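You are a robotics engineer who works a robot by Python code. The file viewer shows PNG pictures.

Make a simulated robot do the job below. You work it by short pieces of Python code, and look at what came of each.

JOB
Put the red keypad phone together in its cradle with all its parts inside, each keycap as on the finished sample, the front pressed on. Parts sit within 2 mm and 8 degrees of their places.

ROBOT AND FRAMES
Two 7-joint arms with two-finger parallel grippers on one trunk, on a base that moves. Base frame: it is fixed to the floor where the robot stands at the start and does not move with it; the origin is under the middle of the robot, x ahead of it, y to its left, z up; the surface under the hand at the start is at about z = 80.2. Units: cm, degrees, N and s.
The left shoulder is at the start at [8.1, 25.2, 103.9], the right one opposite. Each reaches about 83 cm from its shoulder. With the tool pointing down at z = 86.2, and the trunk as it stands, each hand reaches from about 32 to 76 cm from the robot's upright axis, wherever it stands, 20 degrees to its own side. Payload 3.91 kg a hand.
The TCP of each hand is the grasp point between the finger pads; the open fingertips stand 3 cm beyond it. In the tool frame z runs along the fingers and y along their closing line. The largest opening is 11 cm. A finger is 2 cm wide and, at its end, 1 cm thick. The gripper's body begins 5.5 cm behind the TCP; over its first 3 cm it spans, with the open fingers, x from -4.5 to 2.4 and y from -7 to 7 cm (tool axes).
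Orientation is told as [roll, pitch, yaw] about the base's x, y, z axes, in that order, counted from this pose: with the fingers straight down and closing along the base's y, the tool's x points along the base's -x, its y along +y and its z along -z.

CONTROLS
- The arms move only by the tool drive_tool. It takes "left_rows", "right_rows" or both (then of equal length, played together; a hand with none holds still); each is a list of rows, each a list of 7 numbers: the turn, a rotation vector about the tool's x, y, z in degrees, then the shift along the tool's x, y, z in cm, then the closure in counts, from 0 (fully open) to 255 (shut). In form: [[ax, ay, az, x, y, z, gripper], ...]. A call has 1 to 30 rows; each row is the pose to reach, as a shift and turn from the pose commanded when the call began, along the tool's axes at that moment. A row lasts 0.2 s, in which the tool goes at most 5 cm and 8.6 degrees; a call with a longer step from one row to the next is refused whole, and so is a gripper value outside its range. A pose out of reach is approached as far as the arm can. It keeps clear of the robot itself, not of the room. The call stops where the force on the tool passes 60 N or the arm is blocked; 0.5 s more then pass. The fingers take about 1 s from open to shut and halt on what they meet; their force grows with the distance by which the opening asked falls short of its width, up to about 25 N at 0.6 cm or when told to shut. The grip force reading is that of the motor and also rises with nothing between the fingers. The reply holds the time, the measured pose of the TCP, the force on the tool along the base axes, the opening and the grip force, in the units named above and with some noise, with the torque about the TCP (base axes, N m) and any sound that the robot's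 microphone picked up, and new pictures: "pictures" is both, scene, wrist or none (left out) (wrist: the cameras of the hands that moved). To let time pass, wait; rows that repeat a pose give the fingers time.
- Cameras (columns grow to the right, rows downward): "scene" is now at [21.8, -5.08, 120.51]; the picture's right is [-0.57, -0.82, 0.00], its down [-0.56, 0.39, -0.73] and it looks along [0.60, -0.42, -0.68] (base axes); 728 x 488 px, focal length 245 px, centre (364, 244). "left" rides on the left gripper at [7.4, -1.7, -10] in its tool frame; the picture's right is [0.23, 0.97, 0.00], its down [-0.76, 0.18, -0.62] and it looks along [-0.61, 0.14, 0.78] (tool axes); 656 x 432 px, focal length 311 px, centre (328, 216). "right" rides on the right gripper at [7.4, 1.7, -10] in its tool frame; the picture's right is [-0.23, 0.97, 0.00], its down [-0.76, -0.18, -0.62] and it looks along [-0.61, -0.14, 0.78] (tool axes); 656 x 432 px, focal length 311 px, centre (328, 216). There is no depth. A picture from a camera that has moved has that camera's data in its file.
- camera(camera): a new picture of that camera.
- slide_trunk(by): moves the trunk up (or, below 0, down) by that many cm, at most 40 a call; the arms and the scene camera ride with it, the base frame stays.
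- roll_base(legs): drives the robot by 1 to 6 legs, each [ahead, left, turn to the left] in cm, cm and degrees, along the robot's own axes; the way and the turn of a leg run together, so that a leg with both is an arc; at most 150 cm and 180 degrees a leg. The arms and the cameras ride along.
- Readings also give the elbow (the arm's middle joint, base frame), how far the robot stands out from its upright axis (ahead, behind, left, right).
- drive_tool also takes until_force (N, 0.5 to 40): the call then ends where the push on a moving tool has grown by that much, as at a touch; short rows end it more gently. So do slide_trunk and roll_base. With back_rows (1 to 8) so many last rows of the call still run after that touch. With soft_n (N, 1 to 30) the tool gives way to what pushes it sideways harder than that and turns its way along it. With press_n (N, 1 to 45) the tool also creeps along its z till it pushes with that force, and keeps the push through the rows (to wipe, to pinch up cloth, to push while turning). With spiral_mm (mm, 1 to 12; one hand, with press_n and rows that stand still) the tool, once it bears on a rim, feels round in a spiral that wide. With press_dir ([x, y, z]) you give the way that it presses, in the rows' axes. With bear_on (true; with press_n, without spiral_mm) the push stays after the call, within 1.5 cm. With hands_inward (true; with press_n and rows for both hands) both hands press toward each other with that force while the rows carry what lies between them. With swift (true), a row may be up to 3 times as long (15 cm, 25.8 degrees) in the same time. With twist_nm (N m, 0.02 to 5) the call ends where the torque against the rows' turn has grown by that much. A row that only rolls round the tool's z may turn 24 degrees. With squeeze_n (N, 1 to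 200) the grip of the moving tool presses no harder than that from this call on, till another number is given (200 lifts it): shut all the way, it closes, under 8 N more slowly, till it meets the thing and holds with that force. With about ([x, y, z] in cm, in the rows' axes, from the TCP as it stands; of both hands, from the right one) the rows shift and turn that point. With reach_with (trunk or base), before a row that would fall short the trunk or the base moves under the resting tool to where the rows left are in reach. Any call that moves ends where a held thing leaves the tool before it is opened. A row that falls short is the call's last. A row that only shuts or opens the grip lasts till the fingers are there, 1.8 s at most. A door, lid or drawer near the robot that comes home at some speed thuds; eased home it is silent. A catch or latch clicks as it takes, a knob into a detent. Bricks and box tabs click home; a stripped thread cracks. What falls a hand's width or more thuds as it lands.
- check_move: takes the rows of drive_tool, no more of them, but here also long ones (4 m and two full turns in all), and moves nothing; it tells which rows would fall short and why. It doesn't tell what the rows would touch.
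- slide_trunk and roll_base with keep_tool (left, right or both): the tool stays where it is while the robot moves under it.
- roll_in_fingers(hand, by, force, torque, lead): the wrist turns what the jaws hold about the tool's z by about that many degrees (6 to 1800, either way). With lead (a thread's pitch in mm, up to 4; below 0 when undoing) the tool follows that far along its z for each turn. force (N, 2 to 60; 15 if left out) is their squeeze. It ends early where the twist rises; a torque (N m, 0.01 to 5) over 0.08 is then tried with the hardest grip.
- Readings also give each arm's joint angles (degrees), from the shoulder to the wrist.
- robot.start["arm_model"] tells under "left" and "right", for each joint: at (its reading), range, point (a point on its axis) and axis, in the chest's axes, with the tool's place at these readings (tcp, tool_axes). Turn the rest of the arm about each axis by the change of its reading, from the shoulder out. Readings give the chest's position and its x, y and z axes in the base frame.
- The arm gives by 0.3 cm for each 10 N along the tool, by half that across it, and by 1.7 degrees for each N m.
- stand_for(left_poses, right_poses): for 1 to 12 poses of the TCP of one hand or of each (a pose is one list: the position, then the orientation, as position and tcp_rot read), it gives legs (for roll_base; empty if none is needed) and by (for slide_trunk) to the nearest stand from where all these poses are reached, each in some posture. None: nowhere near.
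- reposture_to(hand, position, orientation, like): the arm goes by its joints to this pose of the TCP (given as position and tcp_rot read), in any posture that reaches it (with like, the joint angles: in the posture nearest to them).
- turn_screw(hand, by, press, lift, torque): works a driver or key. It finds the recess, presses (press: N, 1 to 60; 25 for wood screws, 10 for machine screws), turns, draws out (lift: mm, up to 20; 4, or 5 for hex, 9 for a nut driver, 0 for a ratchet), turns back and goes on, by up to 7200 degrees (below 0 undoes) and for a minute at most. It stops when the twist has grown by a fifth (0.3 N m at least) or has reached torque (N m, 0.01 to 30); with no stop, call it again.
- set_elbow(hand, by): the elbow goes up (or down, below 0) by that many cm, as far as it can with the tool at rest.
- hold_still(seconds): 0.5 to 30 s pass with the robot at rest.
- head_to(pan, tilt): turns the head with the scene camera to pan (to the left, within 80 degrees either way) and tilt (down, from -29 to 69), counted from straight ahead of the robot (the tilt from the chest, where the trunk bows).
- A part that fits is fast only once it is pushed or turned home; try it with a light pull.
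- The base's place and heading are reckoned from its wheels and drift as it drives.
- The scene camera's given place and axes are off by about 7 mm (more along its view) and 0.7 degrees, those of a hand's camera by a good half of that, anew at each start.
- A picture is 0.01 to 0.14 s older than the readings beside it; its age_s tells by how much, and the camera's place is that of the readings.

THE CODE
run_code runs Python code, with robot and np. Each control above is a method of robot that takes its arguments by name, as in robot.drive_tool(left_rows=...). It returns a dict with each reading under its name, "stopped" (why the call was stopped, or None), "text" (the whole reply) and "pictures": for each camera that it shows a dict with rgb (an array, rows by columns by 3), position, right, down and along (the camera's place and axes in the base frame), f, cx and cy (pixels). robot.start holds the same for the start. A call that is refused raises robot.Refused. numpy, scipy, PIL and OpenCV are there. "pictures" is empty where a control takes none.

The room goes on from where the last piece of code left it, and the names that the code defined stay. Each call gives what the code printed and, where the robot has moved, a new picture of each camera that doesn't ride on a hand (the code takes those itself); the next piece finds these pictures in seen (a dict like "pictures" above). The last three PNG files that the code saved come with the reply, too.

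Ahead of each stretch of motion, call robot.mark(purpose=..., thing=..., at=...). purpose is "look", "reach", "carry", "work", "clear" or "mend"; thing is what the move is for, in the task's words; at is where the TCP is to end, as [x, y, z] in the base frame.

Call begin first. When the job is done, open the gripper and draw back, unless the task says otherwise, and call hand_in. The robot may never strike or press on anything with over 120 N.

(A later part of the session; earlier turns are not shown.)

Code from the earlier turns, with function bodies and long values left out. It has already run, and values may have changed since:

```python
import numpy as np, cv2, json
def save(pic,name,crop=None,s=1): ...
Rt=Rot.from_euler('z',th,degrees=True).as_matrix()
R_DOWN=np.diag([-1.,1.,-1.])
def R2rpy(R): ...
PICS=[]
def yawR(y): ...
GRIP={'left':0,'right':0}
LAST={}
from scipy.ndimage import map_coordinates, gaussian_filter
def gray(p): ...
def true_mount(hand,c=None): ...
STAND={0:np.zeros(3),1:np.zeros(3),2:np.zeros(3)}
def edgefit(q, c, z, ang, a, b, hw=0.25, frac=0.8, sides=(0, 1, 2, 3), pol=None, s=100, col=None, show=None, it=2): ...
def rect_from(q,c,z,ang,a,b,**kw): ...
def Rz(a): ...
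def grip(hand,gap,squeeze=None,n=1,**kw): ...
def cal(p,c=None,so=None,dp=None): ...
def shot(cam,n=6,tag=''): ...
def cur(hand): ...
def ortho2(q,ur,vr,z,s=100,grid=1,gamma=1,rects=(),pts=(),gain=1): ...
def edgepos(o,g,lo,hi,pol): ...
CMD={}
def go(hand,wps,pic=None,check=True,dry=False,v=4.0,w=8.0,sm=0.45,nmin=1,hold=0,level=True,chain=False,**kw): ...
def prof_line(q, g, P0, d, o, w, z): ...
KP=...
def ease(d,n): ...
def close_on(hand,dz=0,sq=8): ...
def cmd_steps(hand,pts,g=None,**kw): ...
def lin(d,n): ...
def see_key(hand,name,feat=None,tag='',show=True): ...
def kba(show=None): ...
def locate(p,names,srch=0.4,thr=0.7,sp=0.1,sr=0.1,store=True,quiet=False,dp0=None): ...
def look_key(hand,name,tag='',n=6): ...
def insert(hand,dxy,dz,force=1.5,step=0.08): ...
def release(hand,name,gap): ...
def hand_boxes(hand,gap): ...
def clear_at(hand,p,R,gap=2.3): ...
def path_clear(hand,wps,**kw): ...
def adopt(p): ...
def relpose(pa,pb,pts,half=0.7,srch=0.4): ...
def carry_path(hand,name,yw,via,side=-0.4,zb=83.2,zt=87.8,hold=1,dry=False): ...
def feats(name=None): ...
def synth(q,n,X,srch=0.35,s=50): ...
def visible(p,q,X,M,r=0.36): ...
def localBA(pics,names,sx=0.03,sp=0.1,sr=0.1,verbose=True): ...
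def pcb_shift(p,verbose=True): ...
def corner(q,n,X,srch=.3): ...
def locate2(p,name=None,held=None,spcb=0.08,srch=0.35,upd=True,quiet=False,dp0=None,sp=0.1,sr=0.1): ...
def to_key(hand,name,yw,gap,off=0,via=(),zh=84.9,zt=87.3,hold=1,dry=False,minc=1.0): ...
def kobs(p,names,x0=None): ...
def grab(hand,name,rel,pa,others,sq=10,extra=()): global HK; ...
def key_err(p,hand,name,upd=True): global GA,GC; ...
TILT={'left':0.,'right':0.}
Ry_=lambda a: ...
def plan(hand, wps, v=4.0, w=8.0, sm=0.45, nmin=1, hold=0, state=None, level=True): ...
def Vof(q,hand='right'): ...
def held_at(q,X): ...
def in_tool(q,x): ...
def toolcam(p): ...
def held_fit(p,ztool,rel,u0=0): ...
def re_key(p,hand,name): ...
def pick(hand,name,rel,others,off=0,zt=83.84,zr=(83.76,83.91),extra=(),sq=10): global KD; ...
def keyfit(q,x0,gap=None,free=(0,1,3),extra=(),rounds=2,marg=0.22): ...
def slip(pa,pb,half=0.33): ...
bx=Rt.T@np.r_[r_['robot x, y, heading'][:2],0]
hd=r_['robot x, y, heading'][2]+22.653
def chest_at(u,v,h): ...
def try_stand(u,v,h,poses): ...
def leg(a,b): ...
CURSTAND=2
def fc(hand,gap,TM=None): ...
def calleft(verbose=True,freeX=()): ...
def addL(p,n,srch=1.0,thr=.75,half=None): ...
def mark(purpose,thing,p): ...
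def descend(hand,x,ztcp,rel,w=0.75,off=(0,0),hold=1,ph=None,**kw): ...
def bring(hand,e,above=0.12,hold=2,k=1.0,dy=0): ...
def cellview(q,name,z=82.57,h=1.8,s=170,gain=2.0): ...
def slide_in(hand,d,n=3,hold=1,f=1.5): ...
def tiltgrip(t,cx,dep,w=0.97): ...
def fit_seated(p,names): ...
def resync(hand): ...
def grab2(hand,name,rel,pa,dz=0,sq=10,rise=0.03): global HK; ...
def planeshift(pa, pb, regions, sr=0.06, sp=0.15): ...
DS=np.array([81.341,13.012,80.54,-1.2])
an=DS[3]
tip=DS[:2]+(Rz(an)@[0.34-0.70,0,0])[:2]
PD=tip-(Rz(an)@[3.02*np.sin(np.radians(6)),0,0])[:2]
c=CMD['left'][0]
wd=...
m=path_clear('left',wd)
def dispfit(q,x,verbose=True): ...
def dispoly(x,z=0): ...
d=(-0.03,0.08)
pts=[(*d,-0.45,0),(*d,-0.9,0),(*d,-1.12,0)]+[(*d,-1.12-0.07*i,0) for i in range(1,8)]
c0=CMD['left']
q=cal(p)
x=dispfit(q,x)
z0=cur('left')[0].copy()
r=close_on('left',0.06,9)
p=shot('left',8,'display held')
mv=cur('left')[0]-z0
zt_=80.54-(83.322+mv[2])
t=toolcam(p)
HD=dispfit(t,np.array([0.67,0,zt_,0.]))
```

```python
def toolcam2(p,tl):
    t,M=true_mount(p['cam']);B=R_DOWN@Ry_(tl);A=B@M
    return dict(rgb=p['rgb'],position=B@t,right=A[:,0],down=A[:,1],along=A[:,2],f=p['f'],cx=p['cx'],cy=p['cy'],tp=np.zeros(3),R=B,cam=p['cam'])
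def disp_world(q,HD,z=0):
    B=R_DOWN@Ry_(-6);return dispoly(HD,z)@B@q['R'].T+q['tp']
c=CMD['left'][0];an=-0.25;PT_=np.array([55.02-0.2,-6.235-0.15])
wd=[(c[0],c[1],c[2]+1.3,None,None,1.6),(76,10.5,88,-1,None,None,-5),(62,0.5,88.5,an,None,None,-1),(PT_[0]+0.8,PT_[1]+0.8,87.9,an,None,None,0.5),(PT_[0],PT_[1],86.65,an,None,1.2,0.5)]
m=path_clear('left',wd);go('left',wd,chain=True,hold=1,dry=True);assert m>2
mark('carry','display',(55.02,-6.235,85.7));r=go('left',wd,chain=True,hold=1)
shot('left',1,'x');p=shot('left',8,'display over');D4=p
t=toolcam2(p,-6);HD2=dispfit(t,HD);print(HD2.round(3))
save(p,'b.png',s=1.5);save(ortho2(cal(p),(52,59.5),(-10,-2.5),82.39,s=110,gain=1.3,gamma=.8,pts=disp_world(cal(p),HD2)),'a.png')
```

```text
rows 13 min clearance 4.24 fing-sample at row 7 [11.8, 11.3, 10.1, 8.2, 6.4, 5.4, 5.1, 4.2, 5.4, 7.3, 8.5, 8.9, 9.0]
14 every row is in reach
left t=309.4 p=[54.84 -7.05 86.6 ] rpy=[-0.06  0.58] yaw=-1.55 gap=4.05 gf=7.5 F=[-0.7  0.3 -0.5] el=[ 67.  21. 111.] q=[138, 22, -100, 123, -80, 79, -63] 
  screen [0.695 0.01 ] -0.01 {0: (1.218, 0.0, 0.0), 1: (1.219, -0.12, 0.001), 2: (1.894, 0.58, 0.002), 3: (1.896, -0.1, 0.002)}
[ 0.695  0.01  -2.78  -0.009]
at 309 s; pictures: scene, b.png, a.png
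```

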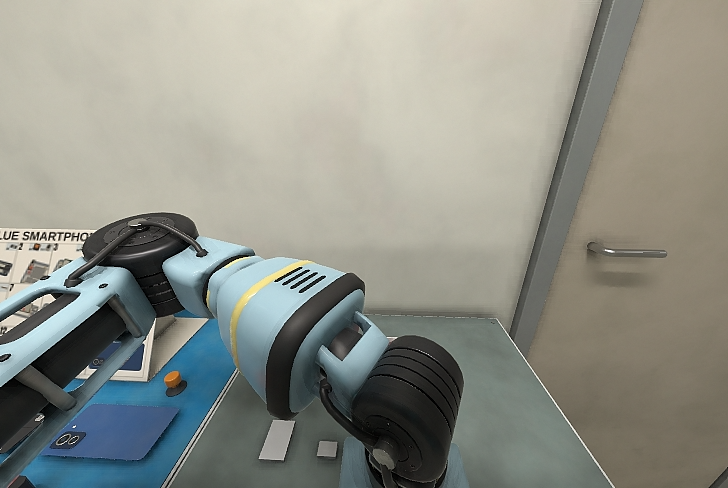

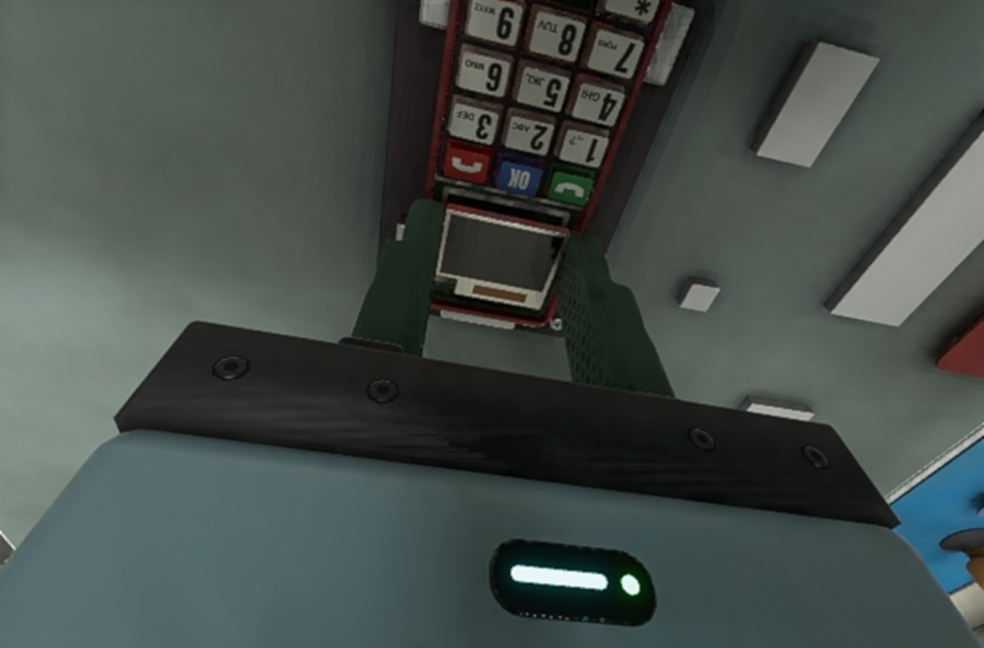

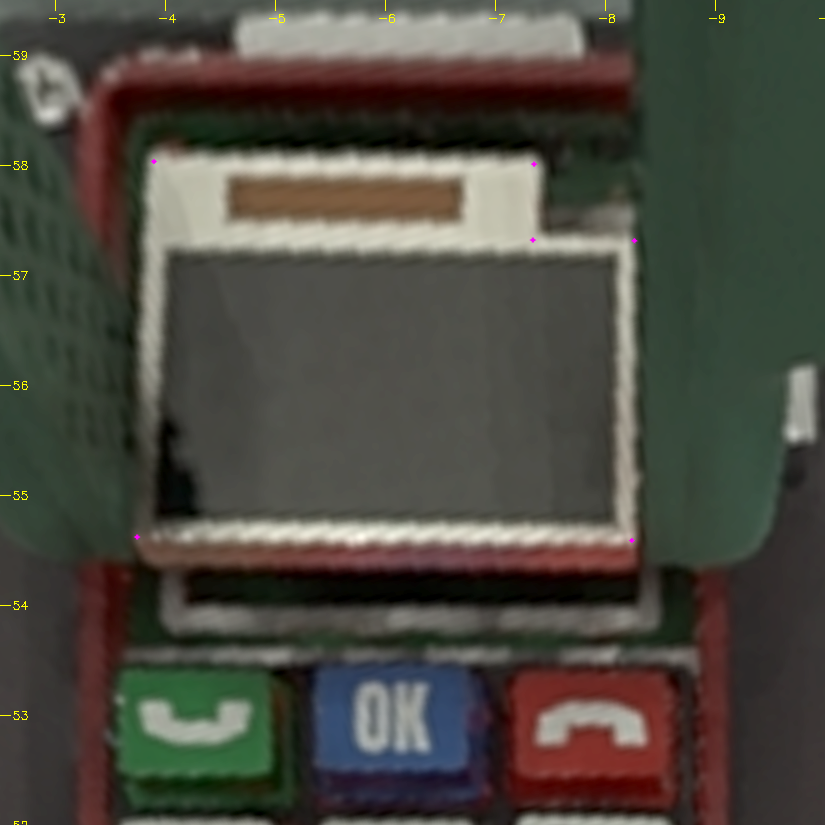

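```python
FZ=82.39
def disp_err(p,show=True):
    global HD
    locate2(p,None,spcb=0.03,upd=False);q=cal(p);t=toolcam2(p,-6);h=dispfit(t,HD,verbose=False)
    W=disp_world(q,h,-0.32)
    ei=edgefit(q,(55.73,-6.22),FZ,-0.25,1.72,2.07,hw=0.12,pol=1,frac=.8,sides=(1,));eo=edgefit(q,(55.73,-6.22),FZ,-0.25,1.92,2.27,hw=0.12,pol=-1,frac=.8,sides=(1,))
    g=gaussian_filter(gray(q),0.4);o=np.arange(-2.6,2.6,0.005)
    pr=prof_line(q,g,(53.92,-6.22),(0,1),o,np.linspace(-.04,.04,3),FZ);lo,hi=edgepos(o,pr,-2.45,-2.1,1),edgepos(o,pr,2.1,2.45,-1)
    pr=prof_line(q,g,(54.12,-6.22),(0,1),o,np.linspace(-.04,.04,3),FZ);li,hi_=edgepos(o,pr,-2.25,-1.9,-1),edgepos(o,pr,1.9,2.25,1)
    print('  held',h.round(3),'near wall in/out',ei,eo);print('  frame v centre outer %.3f (w %.2f) inner %.3f (w %.2f)'%(-6.22+(lo+hi)/2,hi-lo,-6.22+(li+hi_)/2,hi_-li))
    print('  tcp',q['tp'].round(3),R2rpy(q['R']).round(2),'raw',LAST['r']['left_position'][2],round(p['raw'][0][2],2),'fk',round(p['tp'][0][2],2))
    print('  display bottom corners',W.round(3).tolist());print('  v centre near %.3f far %.3f  heading %.2f'%((W[0,1]+W[5,1])/2,W[1,1]-2.025,np.degrees(np.arctan2(W[1,1]-W[0,1],W[1,0]-W[0,0]))))
    if show: save(ortho2(q,(52.5,59.3),(-9.7,-2.8),FZ,s=130,gain=1.5,gamma=.7,rects=[(55.73,-6.23,-0.25,1.72,2.075,FZ)],pts=W),'a.png')
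    return W
W=disp_err(D4);xs=fit_seated(D4,['green','blue','red','1','2','3','5'])
```

```text
located 219 dp [ 0.06   0.001  0.024 -0.006  0.155 -0.296] fix 8 pcb 0 rms 0.11 pcb shift [0. 0. 0.]  dropped []
  held [ 0.695  0.01  -2.78  -0.009] near wall in/out {1: (np.float64(1.694), np.float64(0.0), 0.002)} {1: (np.float64(1.919), np.float64(0.23), 0.017)}
  frame v centre outer -6.225 (w 4.52) inner -6.230 (w 4.15)
  tcp [54.907 -6.237 86.625] [-0.07  0.74 -0.73] raw 86.65 86.76 fk 86.6
  display bottom corners [[53.925, -4.193, 83.62], [57.266, -4.236, 83.225], [57.225, -7.436, 83.229], [56.535, -7.427, 83.311], [56.524, -8.277, 83.312], [53.873, -8.243, 83.625]]
  v centre near -6.218 far -6.261  heading -0.74
   green [52.736 -4.431 83.07  -0.881] 9.3 vs placed [-0.051 -0.042] vs cell [0.034 0.005]
   blue [52.735 -6.133 83.07  -0.329] 10.3 vs placed [-0.04  -0.032] vs cell [0.039 0.024]
   red [52.728 -7.875 83.07  -1.027] 9.1 vs placed [-0.042 -0.03 ] vs cell [0.038 0.001]
   1 [51.44  -4.436 83.07  -0.313] 7.1 vs placed [ 0.017 -0.031] vs cell [ 0.058 -0.004]
   2 [51.429 -6.178 83.07   0.157] 5.1 vs placed [0.012 0.031] vs cell [ 0.053 -0.027]
   3 [51.451 -7.898 83.07  -1.434] 6.5 vs placed [0.093 0.092] vs cell [ 0.081 -0.026]
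   5 [50.114 -6.128 83.07  -0.782] 5.5 vs placed [ 0.016 -0.034] vs cell [0.058 0.019]
at 309 s; pictures: a.png
```

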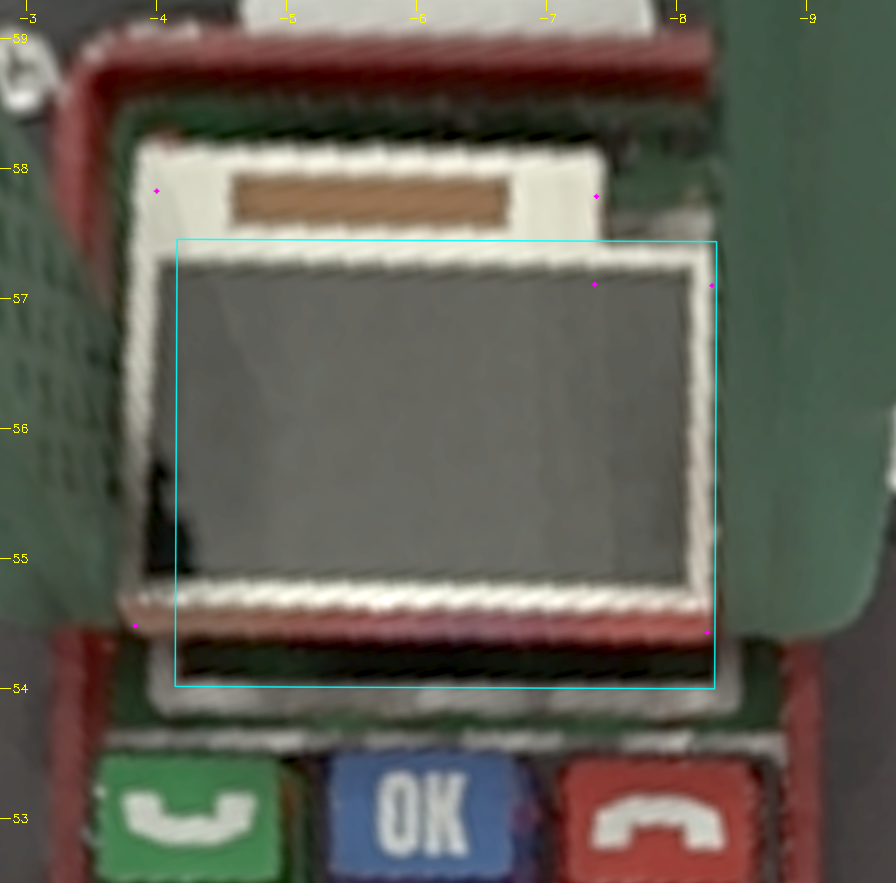

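```python
d=(0.09,0.0);r=cmd_steps('left',[(*d,-0.27,0.55),(*d,-0.74,0.55),(*d,-0.74,0.55),(*d,-0.74,0.55)])
shot('left',1,'x');p=shot('left',8,'display near');D5=p;W=disp_err(p)
```

```text
left t=310.3 p=[55.   -7.08 85.99] rpy=[-0.11  0.5 ] yaw=-1.00 gap=4.05 gf=8.1 F=[ 0.5  0.4 -0.1] el=[ 67.  21. 111.] q=[138, 22, -100, 123, -81, 79, -62] 
   extra: {'left_mean force': [0.12, -0.25, -0.25]}
   fk moved [ 0.16  -0.032 -0.609] [-0.05 -0.08  0.55] asked [ 0.09  0.   -0.74  0.55]
located 221 dp [ 0.017  0.034  0.011 -0.015  0.17  -0.392] fix 8 pcb 0 rms 0.12 pcb shift [0. 0. 0.]  dropped []
  held [ 0.695  0.009 -2.78   0.012] near wall in/out {1: (np.float64(1.704), np.float64(-0.08), 0.001)} {1: (np.float64(1.926), np.float64(0.12), 0.016)}
  frame v centre outer -6.238 (w 4.52) inner -6.233 (w 4.16)
  tcp [55.024 -6.233 86.002] [-0.12  0.67 -0.28] raw 85.97 86.0 fk 85.99
  display bottom corners [[54.029, -4.201, 82.995], [57.371, -4.217, 82.604], [57.356, -7.417, 82.611], [56.666, -7.414, 82.691], [56.662, -8.264, 82.693], [54.01, -8.251, 83.003]]
  v centre near -6.226 far -6.242  heading -0.28
at 310 s; pictures: scene, a.png
```

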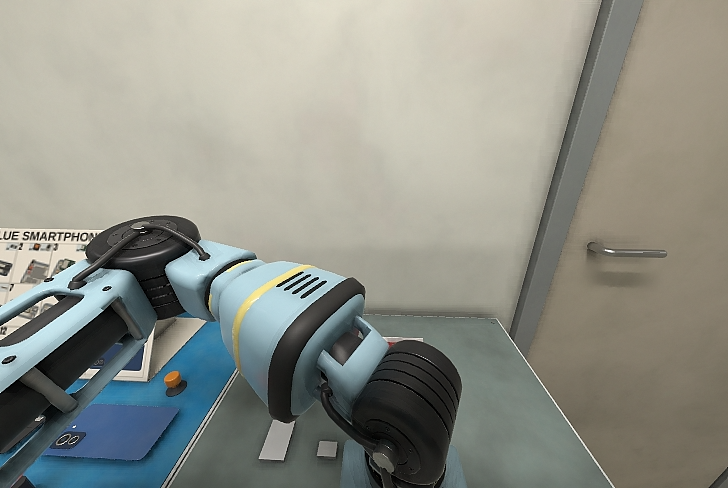

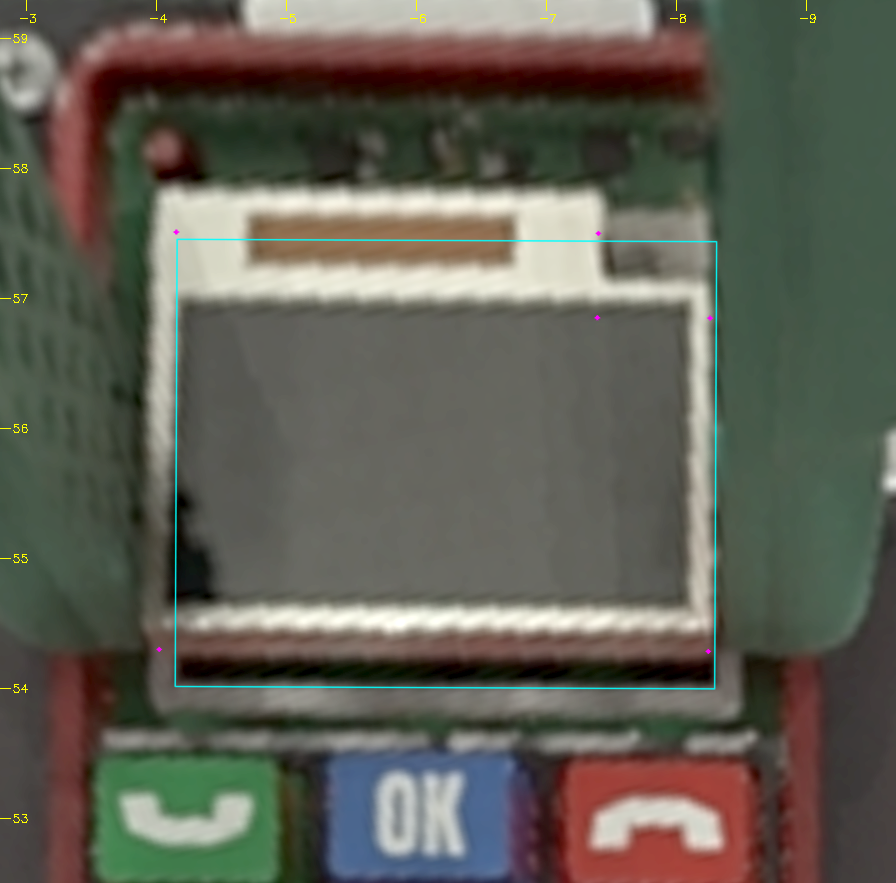

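```python
r=insert('left',(0.035,0.0),0.42,force=1.5,step=0.07);print(r['stopped'])
shot('left',1,'x');p=shot('left',8,'display in');D6=p;W=disp_err(p)
```

```text
left t=311.7 p=[54.91 -7.2  85.77] rpy=[-0.09  0.54] yaw=-1.03 gap=4.05 gf=7.4 F=[-0.7  0.9  0.1] el=[ 67.  21. 111.] q=[138, 22, -100, 123, -82, 78, -62] stopped in row 4 (left hand): the force on the tool changed by as much as was asked; the commanded pose now li
   fk moved [-0.087 -0.117 -0.223] [ 0.02  0.04 -0.03] asked [ 0.035  0.    -0.42   0.   ]
stopped in row 4 (left hand): the force on the tool changed by as much as was asked; the commanded pose now lies on the row's line, as far along as the tool got
located 223 dp [ 0.054  0.063  0.025 -0.012  0.154 -0.358] fix 8 pcb 0 rms 0.10 pcb shift [0. 0. 0.]  dropped []
  held [ 0.696  0.011 -2.78  -0.019] near wall in/out {1: (np.float64(1.718), np.float64(0.04), 0.002)} {1: (np.float64(1.937), np.float64(0.27), 0.018)}
  frame v centre outer -6.233 (w 4.51) inner -6.233 (w 4.18)
  tcp [54.976 -6.322 85.793] [-0.1   0.69 -0.27] raw 85.7 85.82 fk 85.77
  display bottom corners [[53.98, -4.286, 82.786], [57.322, -4.304, 82.394], [57.306, -7.504, 82.4], [56.615, -7.5, 82.481], [56.611, -8.35, 82.483], [53.959, -8.336, 82.794]]
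  v centre near -6.311 far -6.329  heading -0.30
at 312 s; pictures: scene, a.png
```

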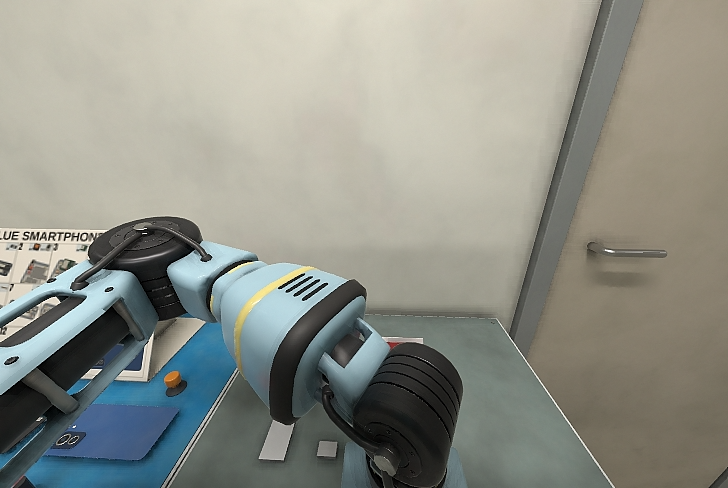

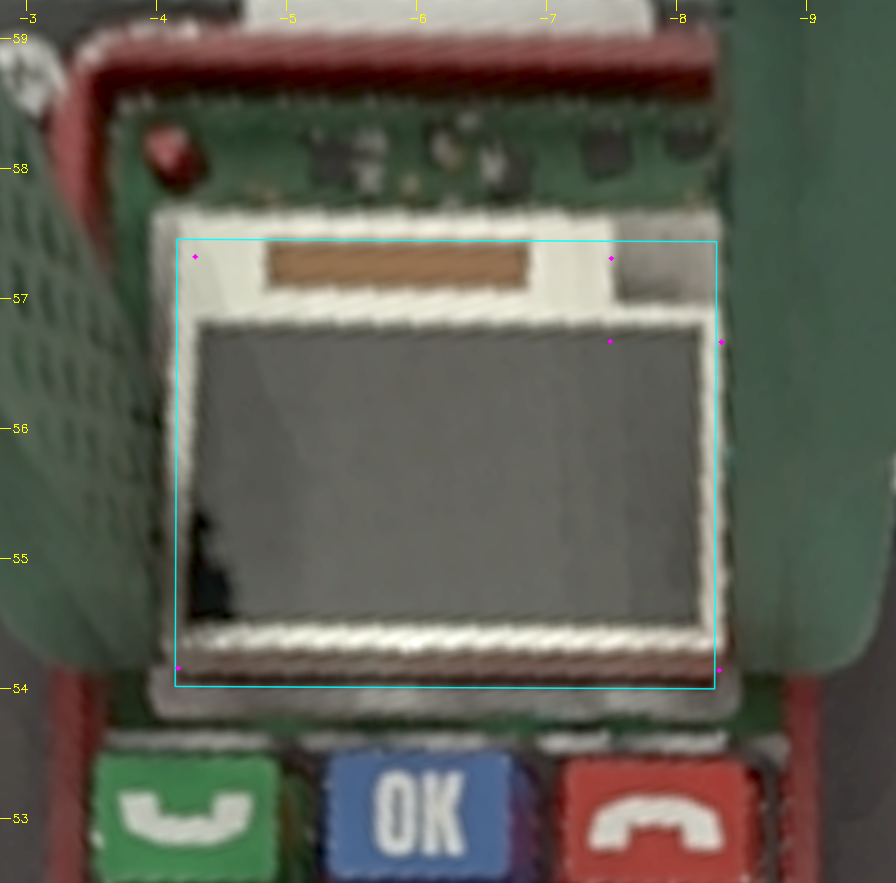

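```python
def slide_in(hand,d,n=3,hold=1,f=1.5):
    R=cur(hand)[1];kw={} if abs(TILT[hand])<1 else dict(press_dir=(R.T@[0,0,-1.]).round(4).tolist())
    z0=cur(hand)[0][2];r=cmd_steps(hand,lin((d[0],d[1],0,0),n)+[(d[0],d[1],0,0)]*hold,press_n=f,**kw)
    CMD[hand]=(CMD[hand][0]+[0,0,cur(hand)[0][2]-z0],CMD[hand][1]);return r
r=slide_in('left',(0.07,0.10),2,3,f=1.0)
shot('left',1,'x');p=shot('left',8,'display in2');D7=p;W=disp_err(p)
```

```text
left t=312.9 p=[55.01 -7.09 85.68] rpy=[-0.19  0.54] yaw=-0.95 gap=4.05 gf=7.4 F=[-0.4  0.3  1.8] el=[ 67.  21. 110.] q=[137, 22, -101, 123, -82, 78, -62] 
   extra: {'left_mean force': [0.07, 0.21, 0.17]}
   fk moved [ 0.1    0.108 -0.084] [-0.1   0.01  0.08] asked [0.07 0.1  0.   0.  ]
located 225 dp [ 0.056  0.061  0.004 -0.002  0.187 -0.388] fix 8 pcb 0 rms 0.12 pcb shift [0. 0. 0.]  dropped []
  held [ 0.696  0.009 -2.78   0.018] near wall in/out {1: (np.float64(1.692), np.float64(0.08), 0.002)} {1: (np.float64(1.899), np.float64(-0.35), 0.011)}
  frame v centre outer -6.230 (w 4.51) inner -6.228 (w 4.18)
  tcp [55.076 -6.214 85.688] [-0.19  0.73 -0.22] raw 85.72 85.78 fk 85.68
  display bottom corners [[54.075, -4.186, 82.679], [57.417, -4.199, 82.284], [57.405, -7.399, 82.295], [56.715, -7.397, 82.377], [56.712, -8.247, 82.379], [54.061, -8.236, 82.692]]
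  v centre near -6.211 far -6.224  heading -0.23
at 313 s; pictures: scene, a.png
```

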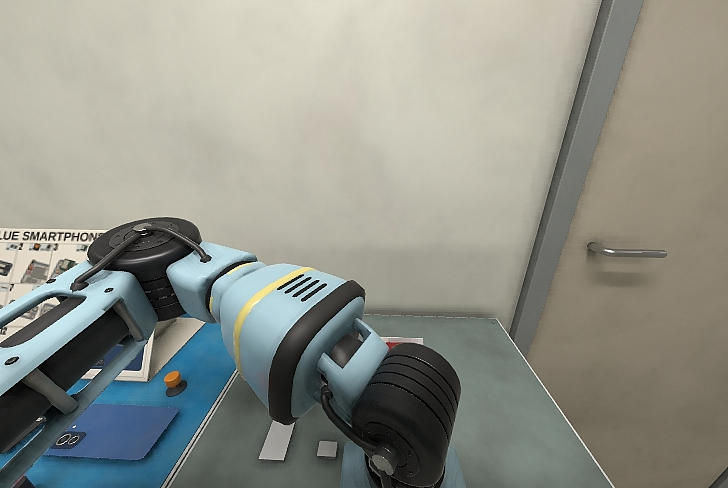

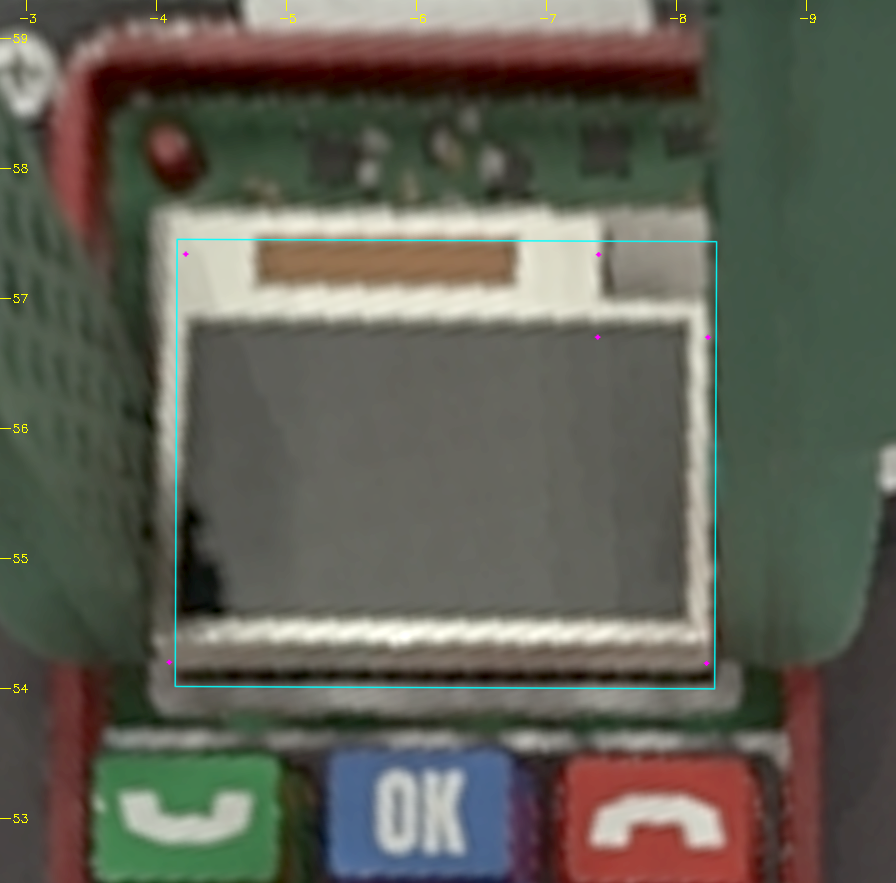

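```python
mark('clear','display',(55.07,-6.2,87.4))
r=grip('left',4.65)
shot('left',1,'x');p=shot('left',8,'display released');D8=p
locate2(p,None,spcb=0.03,upd=False);q=cal(p)
x=dispfit(q,np.array([55.40,-6.22,82.57,-0.25]));print(dispoly(x).round(2).tolist())
save(ortho2(q,(52.5,59.3),(-9.7,-2.8),FZ,s=130,gain=1.5,gamma=.7,rects=[(55.75,-6.23,-0.25,1.72,2.075,FZ)],pts=dispoly(x)),'a.png');save(p,'b.png',s=1.5)
```

```text
left t=313.6 p=[54.98 -7.15 85.68] rpy=[-0.21  0.45] yaw=-1.07 gap=4.59 gf=0.0 F=[-1.1 -0.7  2.6] el=[ 67.  21. 110.] q=[137, 22, -101, 123, -82, 78, -62] 
   extra: {'left_mean force': [-0.26, -0.22, 2.66]}
located 227 dp [ 0.066  0.09   0.012 -0.002  0.163 -0.3  ] fix 8 pcb 0 rms 0.13 pcb shift [0. 0. 0.]  dropped []
  screen [55.419 -6.228] 0.07 {0: (1.215, -0.31, 0.002), 1: (1.215, 0.25, 0.003), 2: (1.9, 0.1, 0.003), 3: (1.9, -0.0, 0.0)}
[[54.07, -4.2, 82.57], [57.44, -4.2, 82.57], [57.44, -7.4, 82.57], [56.75, -7.4, 82.57], [56.75, -8.25, 82.57], [54.08, -8.25, 82.57]]
at 314 s; pictures: scene, a.png, b.png
```

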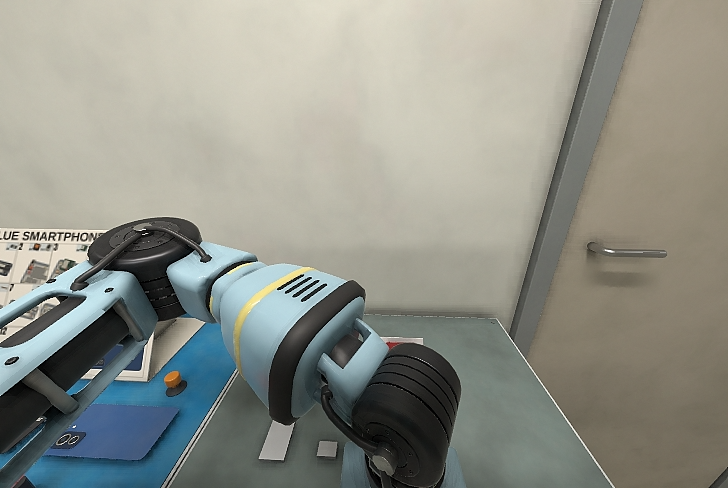

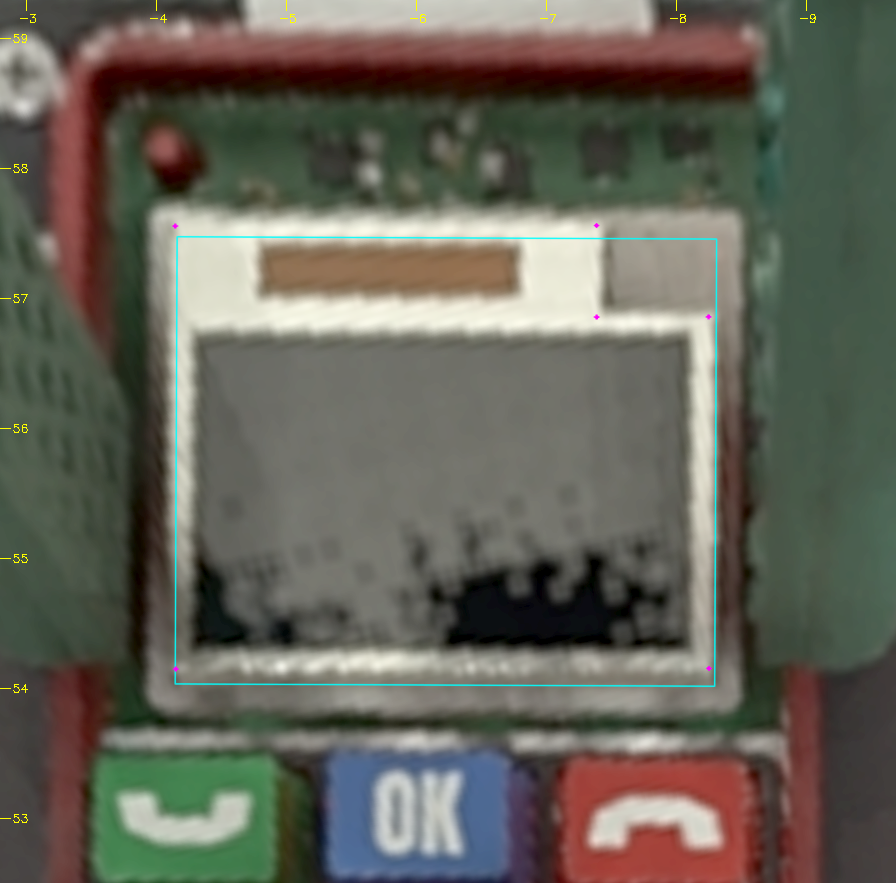

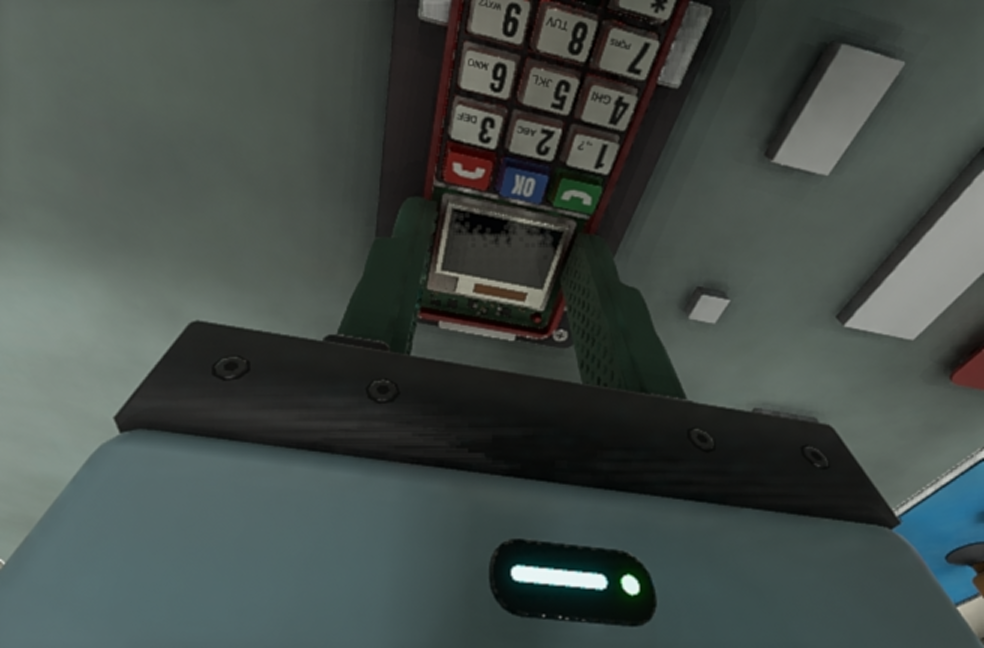

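```python
DISP=x.copy()
def tobase(p,yaw=0,tl=0):
    so=STAND[CURSTAND];o=np.array([53,-6,0.]);X=Rz(-so[2])@(np.array(p[:3],float)-o-np.r_[so[:2],0])+o
    R=Rt@Rz(-so[2])@yawR(yaw)@Ry_(tl);return [*(Rt@X).round(2).tolist(),*np.round(R2rpy(R),2).tolist()]
print(tobase((55.07,-6.2,85.68),-0.2,.5),LAST['r']['left_position'],LAST['r']['left_tcp_rot'])
for yw in(0,180):
    ps=[tobase((52.2,19.33,83.8),yw),tobase((52.2,19.33,87),yw),tobase((52.55,-6.18,85.6),yw),tobase((52.55,-6.18,88),yw)]
    print(yw,robot.stand_for(left_poses=ps)['text'])
    print(yw,'right',robot.stand_for(right_poses=ps)['text'])
c=CMD['left'][0]
for yw in(0,180):
    w=[(c[0],c[1],88,None,None),(56,8,90,yw/2,None),(52.2,19.33,88,yw,7),(52.2,19.33,83.8,yw,7)]
    rows,_=plan('left',w,state=CMD['left']);print(robot.check_move(left_rows=rows[-30:])['text'])
```

```text
[48.11, -27.68, 85.68, 0.0, 0.5, -23.97] [47.95, -27.74, 85.72] [-0.2, 0.5, -23.7]
0 legs: [[-7.5, 0.0, 0.0]]
by: 0.0
0 right legs: [[-15.0, 30.0, 0.0]]
by: 0.0
180 legs: [[-7.5, 0.0, 0.0]]
by: 0.0
180 right legs: [[-22.5, 22.5, 0.0]]
by: 0.0
left hand would fall short: row 7, 8, 9, 10, 11 (row 7: joint 4 at its end (1 is at the shoulder); short by 3.4 cm and 0.0 degrees; the last pose is in reach with the trunk moved by 15.0 cm; with reach_with the robot looks for a place from which the rows are in reach)
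left hand would fall short: row 16, 17, 18, 19, 20, 21, 22, 23, 24, 25, 26, 27 (row 16: joint 4 at its end (1 is at the shoulder); short by 1.1 cm and 7.0 degrees; the last pose is in reach with the trunk moved by 15.0 cm; with reach_with the robot looks for a place from which the rows are in reach)
at 314 s; pictures: scene
```

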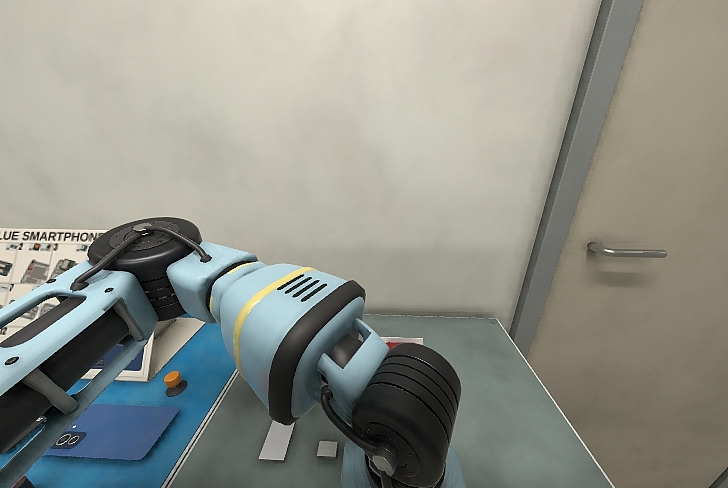

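```python
c=CMD['left'][0];back=9.0;hdg=-19.85+STAND[2][2];PK=np.array([52.2,19.33])+back*np.array([np.cos(np.radians(hdg)),np.sin(np.radians(hdg))]);print(PK,bx,hd)
wl=[(c[0],c[1],87.3,None,None,1.6),(57,1,89.5,0,6,None,0),(PK[0],PK[1],89.5,0,7.2,None,0)]
path_clear('left',wl);go('left',wl,chain=True,dry=True)
k=KP['0'];print(k,CMD['right'][0],R2rpy(CMD['right'][1]),GRIP)
wr=[(k[0],k[1],84.9,k[3]-180,2.3,2.5)]
go('right',wr,chain=True,hold=1,dry=True)
```

```text
[60.72331762 16.43983447] [ 18.20602211 -11.63553431   0.        ] 18.253
rows 10 min clearance 8.25 fing-sample at row 3 [8.6, 8.7, 8.6, 8.2, 8.8, 10.4, 12.9, 15.7, 17.8, 18.4]
10 every row is in reach
[ 47.66238531 -32.19736689  81.02       183.87434104] [ 46.68295601 -32.77073397  90.96789046] [0.11985524 0.12487132 0.3265491 ] {'left': 147, 'right': 202}
6 every row is in reach
at 314 s; pictures: scene
```

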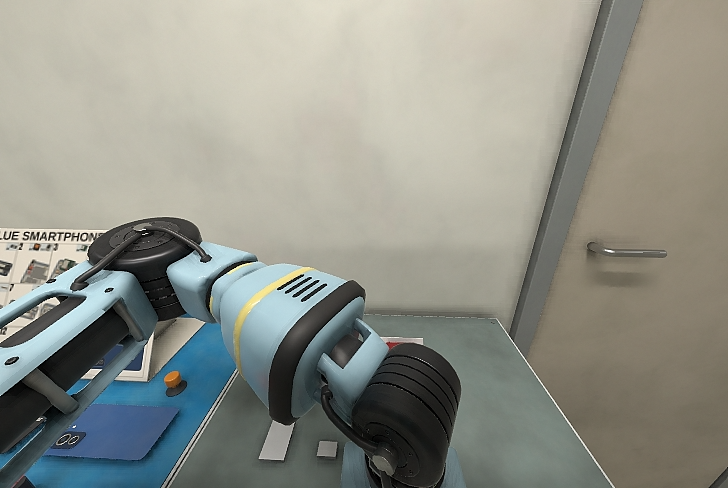

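```python
mark('clear','display',(PK[0],PK[1],89.5));r=go('left',wl,chain=True)
mark('reach','keycap 0',(k[0],k[1],83.88));r=go('right',wr,chain=True,hold=1)
shot('right',1,'x');p,x=see_key('right','0');Z1=p;print(LAST['r']['right_position'],p['raw'][0][2])
pl=shot('left',6,'park');save(pl,'c.png',s=1.2)
```

```text
left t=316.3 p=[60.89 15.5  89.49] rpy=[0.13 0.08] yaw=-1.21 gap=7.22 gf=0.1 F=[0.1 0.4 0.1] el=[ 57.  46. 108.] q=[144, 70, -101, 140, -79, 90, -92] 
right t=317.6 p=[ 47.21 -32.68  84.96] rpy=[-0.05 -0.15] yaw=2.65 gap=2.16 gf=0.0 F=[-0.2  0.1 -0.2] el=[ 28. -57. 108.] q=[138, 56, -104, 133, 93, -82, 54] 
  key [ 47.64  -32.162  81.02  183.539] rms 6.4 tcp [ 47.724 -32.011  84.959] [-0.05 -0.15  3.77] fk z 84.96 raw z 84.96 in tool [ -0.104  -0.141  -3.939 179.768] tcp-cmd [0.061 0.186 0.059]
[30.96, -48.55, 84.96] 84.84680847002382
at 318 s; pictures: scene, a.png, b.png, c.png
```

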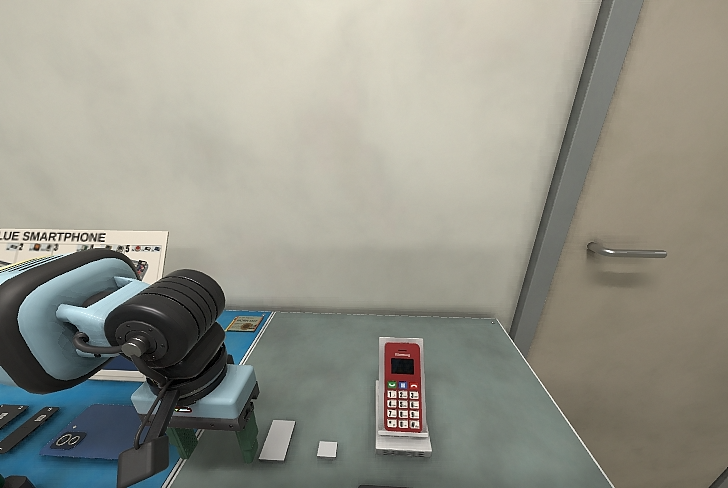

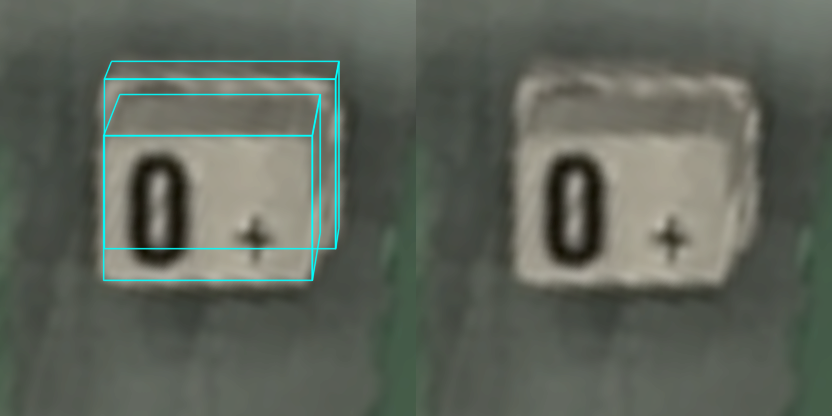

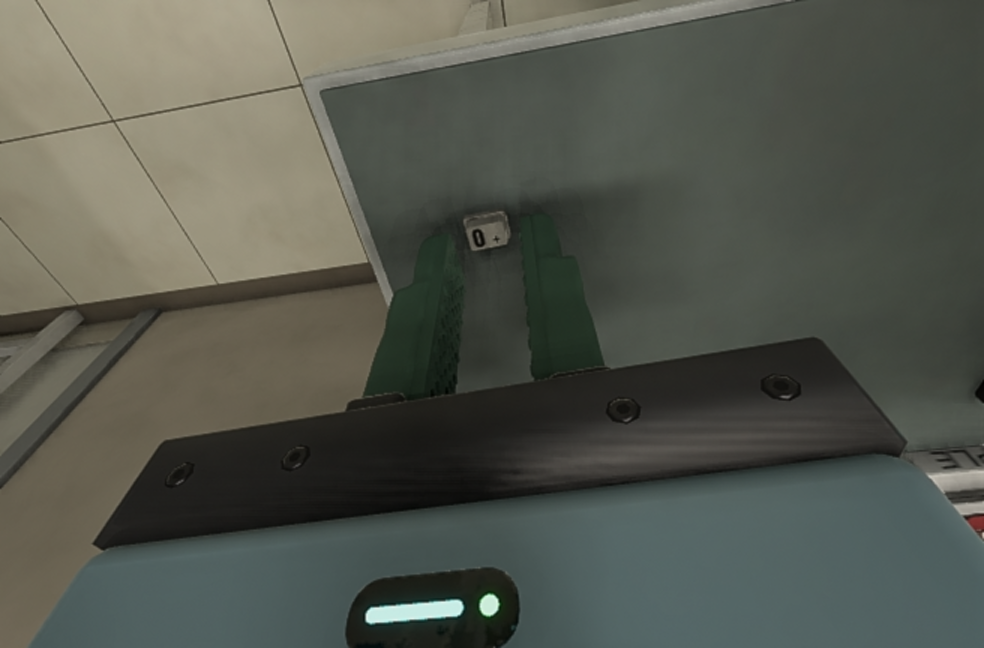

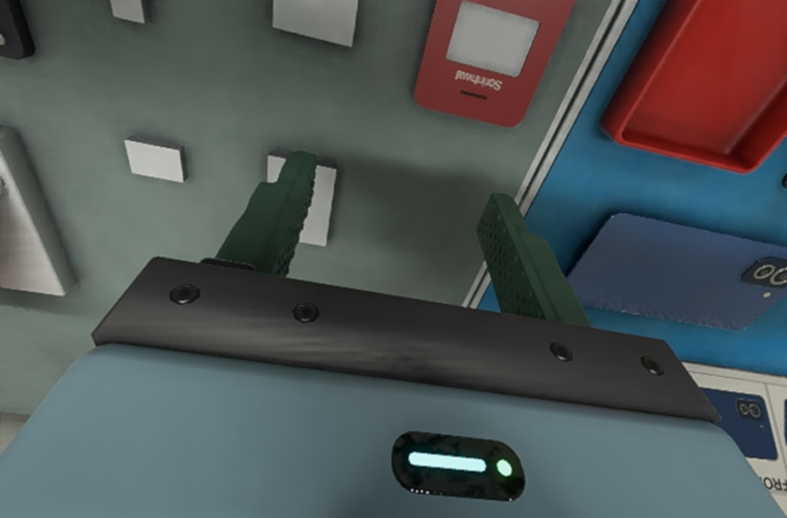

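```python
KP['0']=np.r_[x[:3],183.7]
D=(-0.07,-0.13,-1.05,-0.1);r=cmd_steps('right',ease(D,3)+[D],until_force=3)
shot('right',1,'x');p,x=see_key('right','0',tag='low');Z2=p;zr=LAST['r']['right_position'][2]
pp=shot('right',24,'z');print('fk',p['tp'][0][2],'read',zr,'pics',p['raw'][0][2],pp['raw'][0][2],pp['spread'])
print([ (PICS[i]['id'],round(cal(PICS[i])['tp'][2]-PICS[i]['tp'][0][2],3),round(PICS[i]['raw'][0][2]-PICS[i]['tp'][0][2],3)) for i in (74,75,93,94,100,102,115,116,130,131,132)])
```

```text
right t=318.6 p=[ 47.11 -32.93  83.93] rpy=[-0.03 -0.09] yaw=2.61 gap=2.16 gf=0.1 F=[ 0.3 -0.4 -0.8] el=[ 28. -57. 107.] q=[136, 56, -105, 133, 92, -82, 53] 
   fk moved [-0.097 -0.248 -1.027] [ 0.02  0.07 -0.04] asked [-0.07 -0.13 -1.05 -0.1 ]
  key [ 47.66  -32.149  81.02  183.58 ] rms 7.3 tcp [ 47.631 -32.261  83.933] [-0.03 -0.09  3.73] fk z 83.93 raw z 83.92 in tool [  0.032   0.111  -2.913 179.851] tcp-cmd [0.039 0.066 0.083]
fk 83.93264520152545 read 83.92 pics 83.91491856786809 83.9149185678681 [0. 0. 0.]
[(74, np.float64(0.0), np.float64(0.007)), (75, np.float64(0.0), np.float64(-0.112)), (93, np.float64(0.078), np.float64(-0.046)), (94, np.float64(0.071), np.float64(-0.052)), (100, np.float64(-0.064), np.float64(-0.135)), (102, np.float64(-0.002), np.float64(-0.138)), (115, np.float64(-0.05), np.float64(-0.103)), (116, np.float64(-0.05), np.float64(-0.078)), (130, np.float64(0.015), np.float64(0.011)), (131, np.float64(-0.009), np.float64(-0.048)), (132, np.float64(0.021), np.float64(0.107))]
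at 319 s; pictures: scene, a.png, b.png
```

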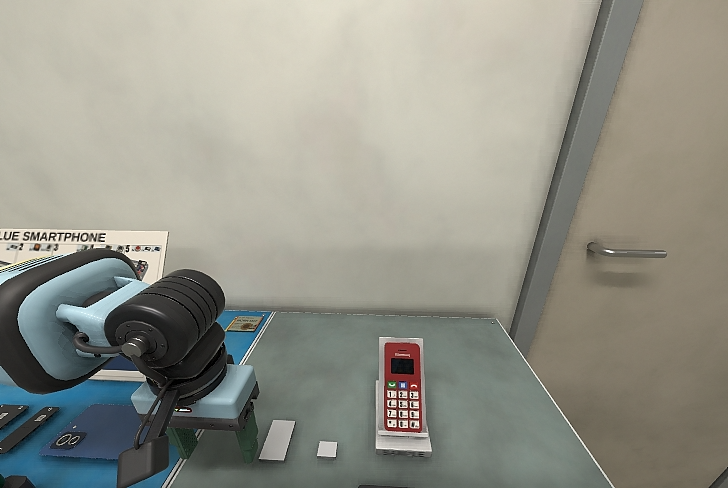

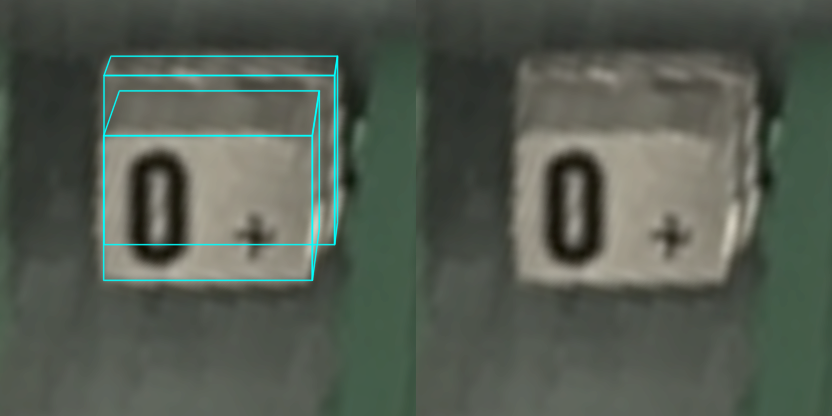

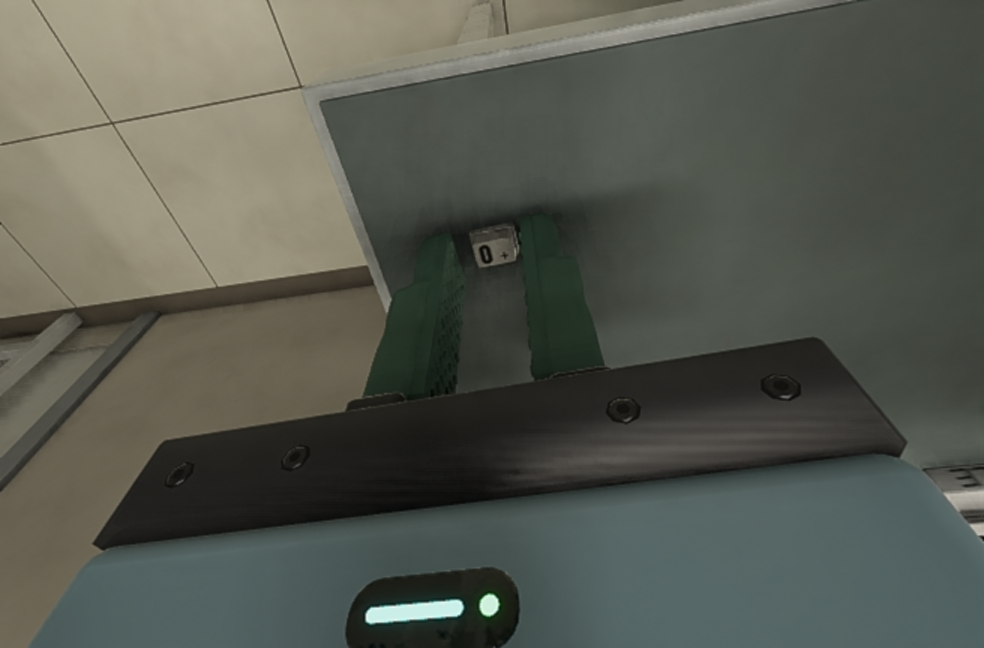

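```python
KP['0']=x.copy()
Z3=grab2('right','0',180,Z2,dz=-0.07,sq=9,rise=0.0);print(LAST['r']['right_position'][2],Z3['raw'][0][2])
```

```text
right t=319.8 p=[ 47.13 -33.02  83.88] rpy=[ 0.01 -0.23] yaw=2.64 gap=1.3 gf=7.2 F=[-0.5  0.4  0.8] el=[ 27. -57. 107.] q=[136, 56, -105, 133, 92, -82, 53] 
   fk moved [ 0.018 -0.086 -0.053]
  expected [ 0.02   0.198 -2.859]
  held [  0.083   0.     -2.859 180.   ] 5.0
  HK [  0.083   0.     -2.859 180.   ] gap 1.3
83.81 83.7320937049969
at 320 s; pictures: scene, a.png, b.png
```

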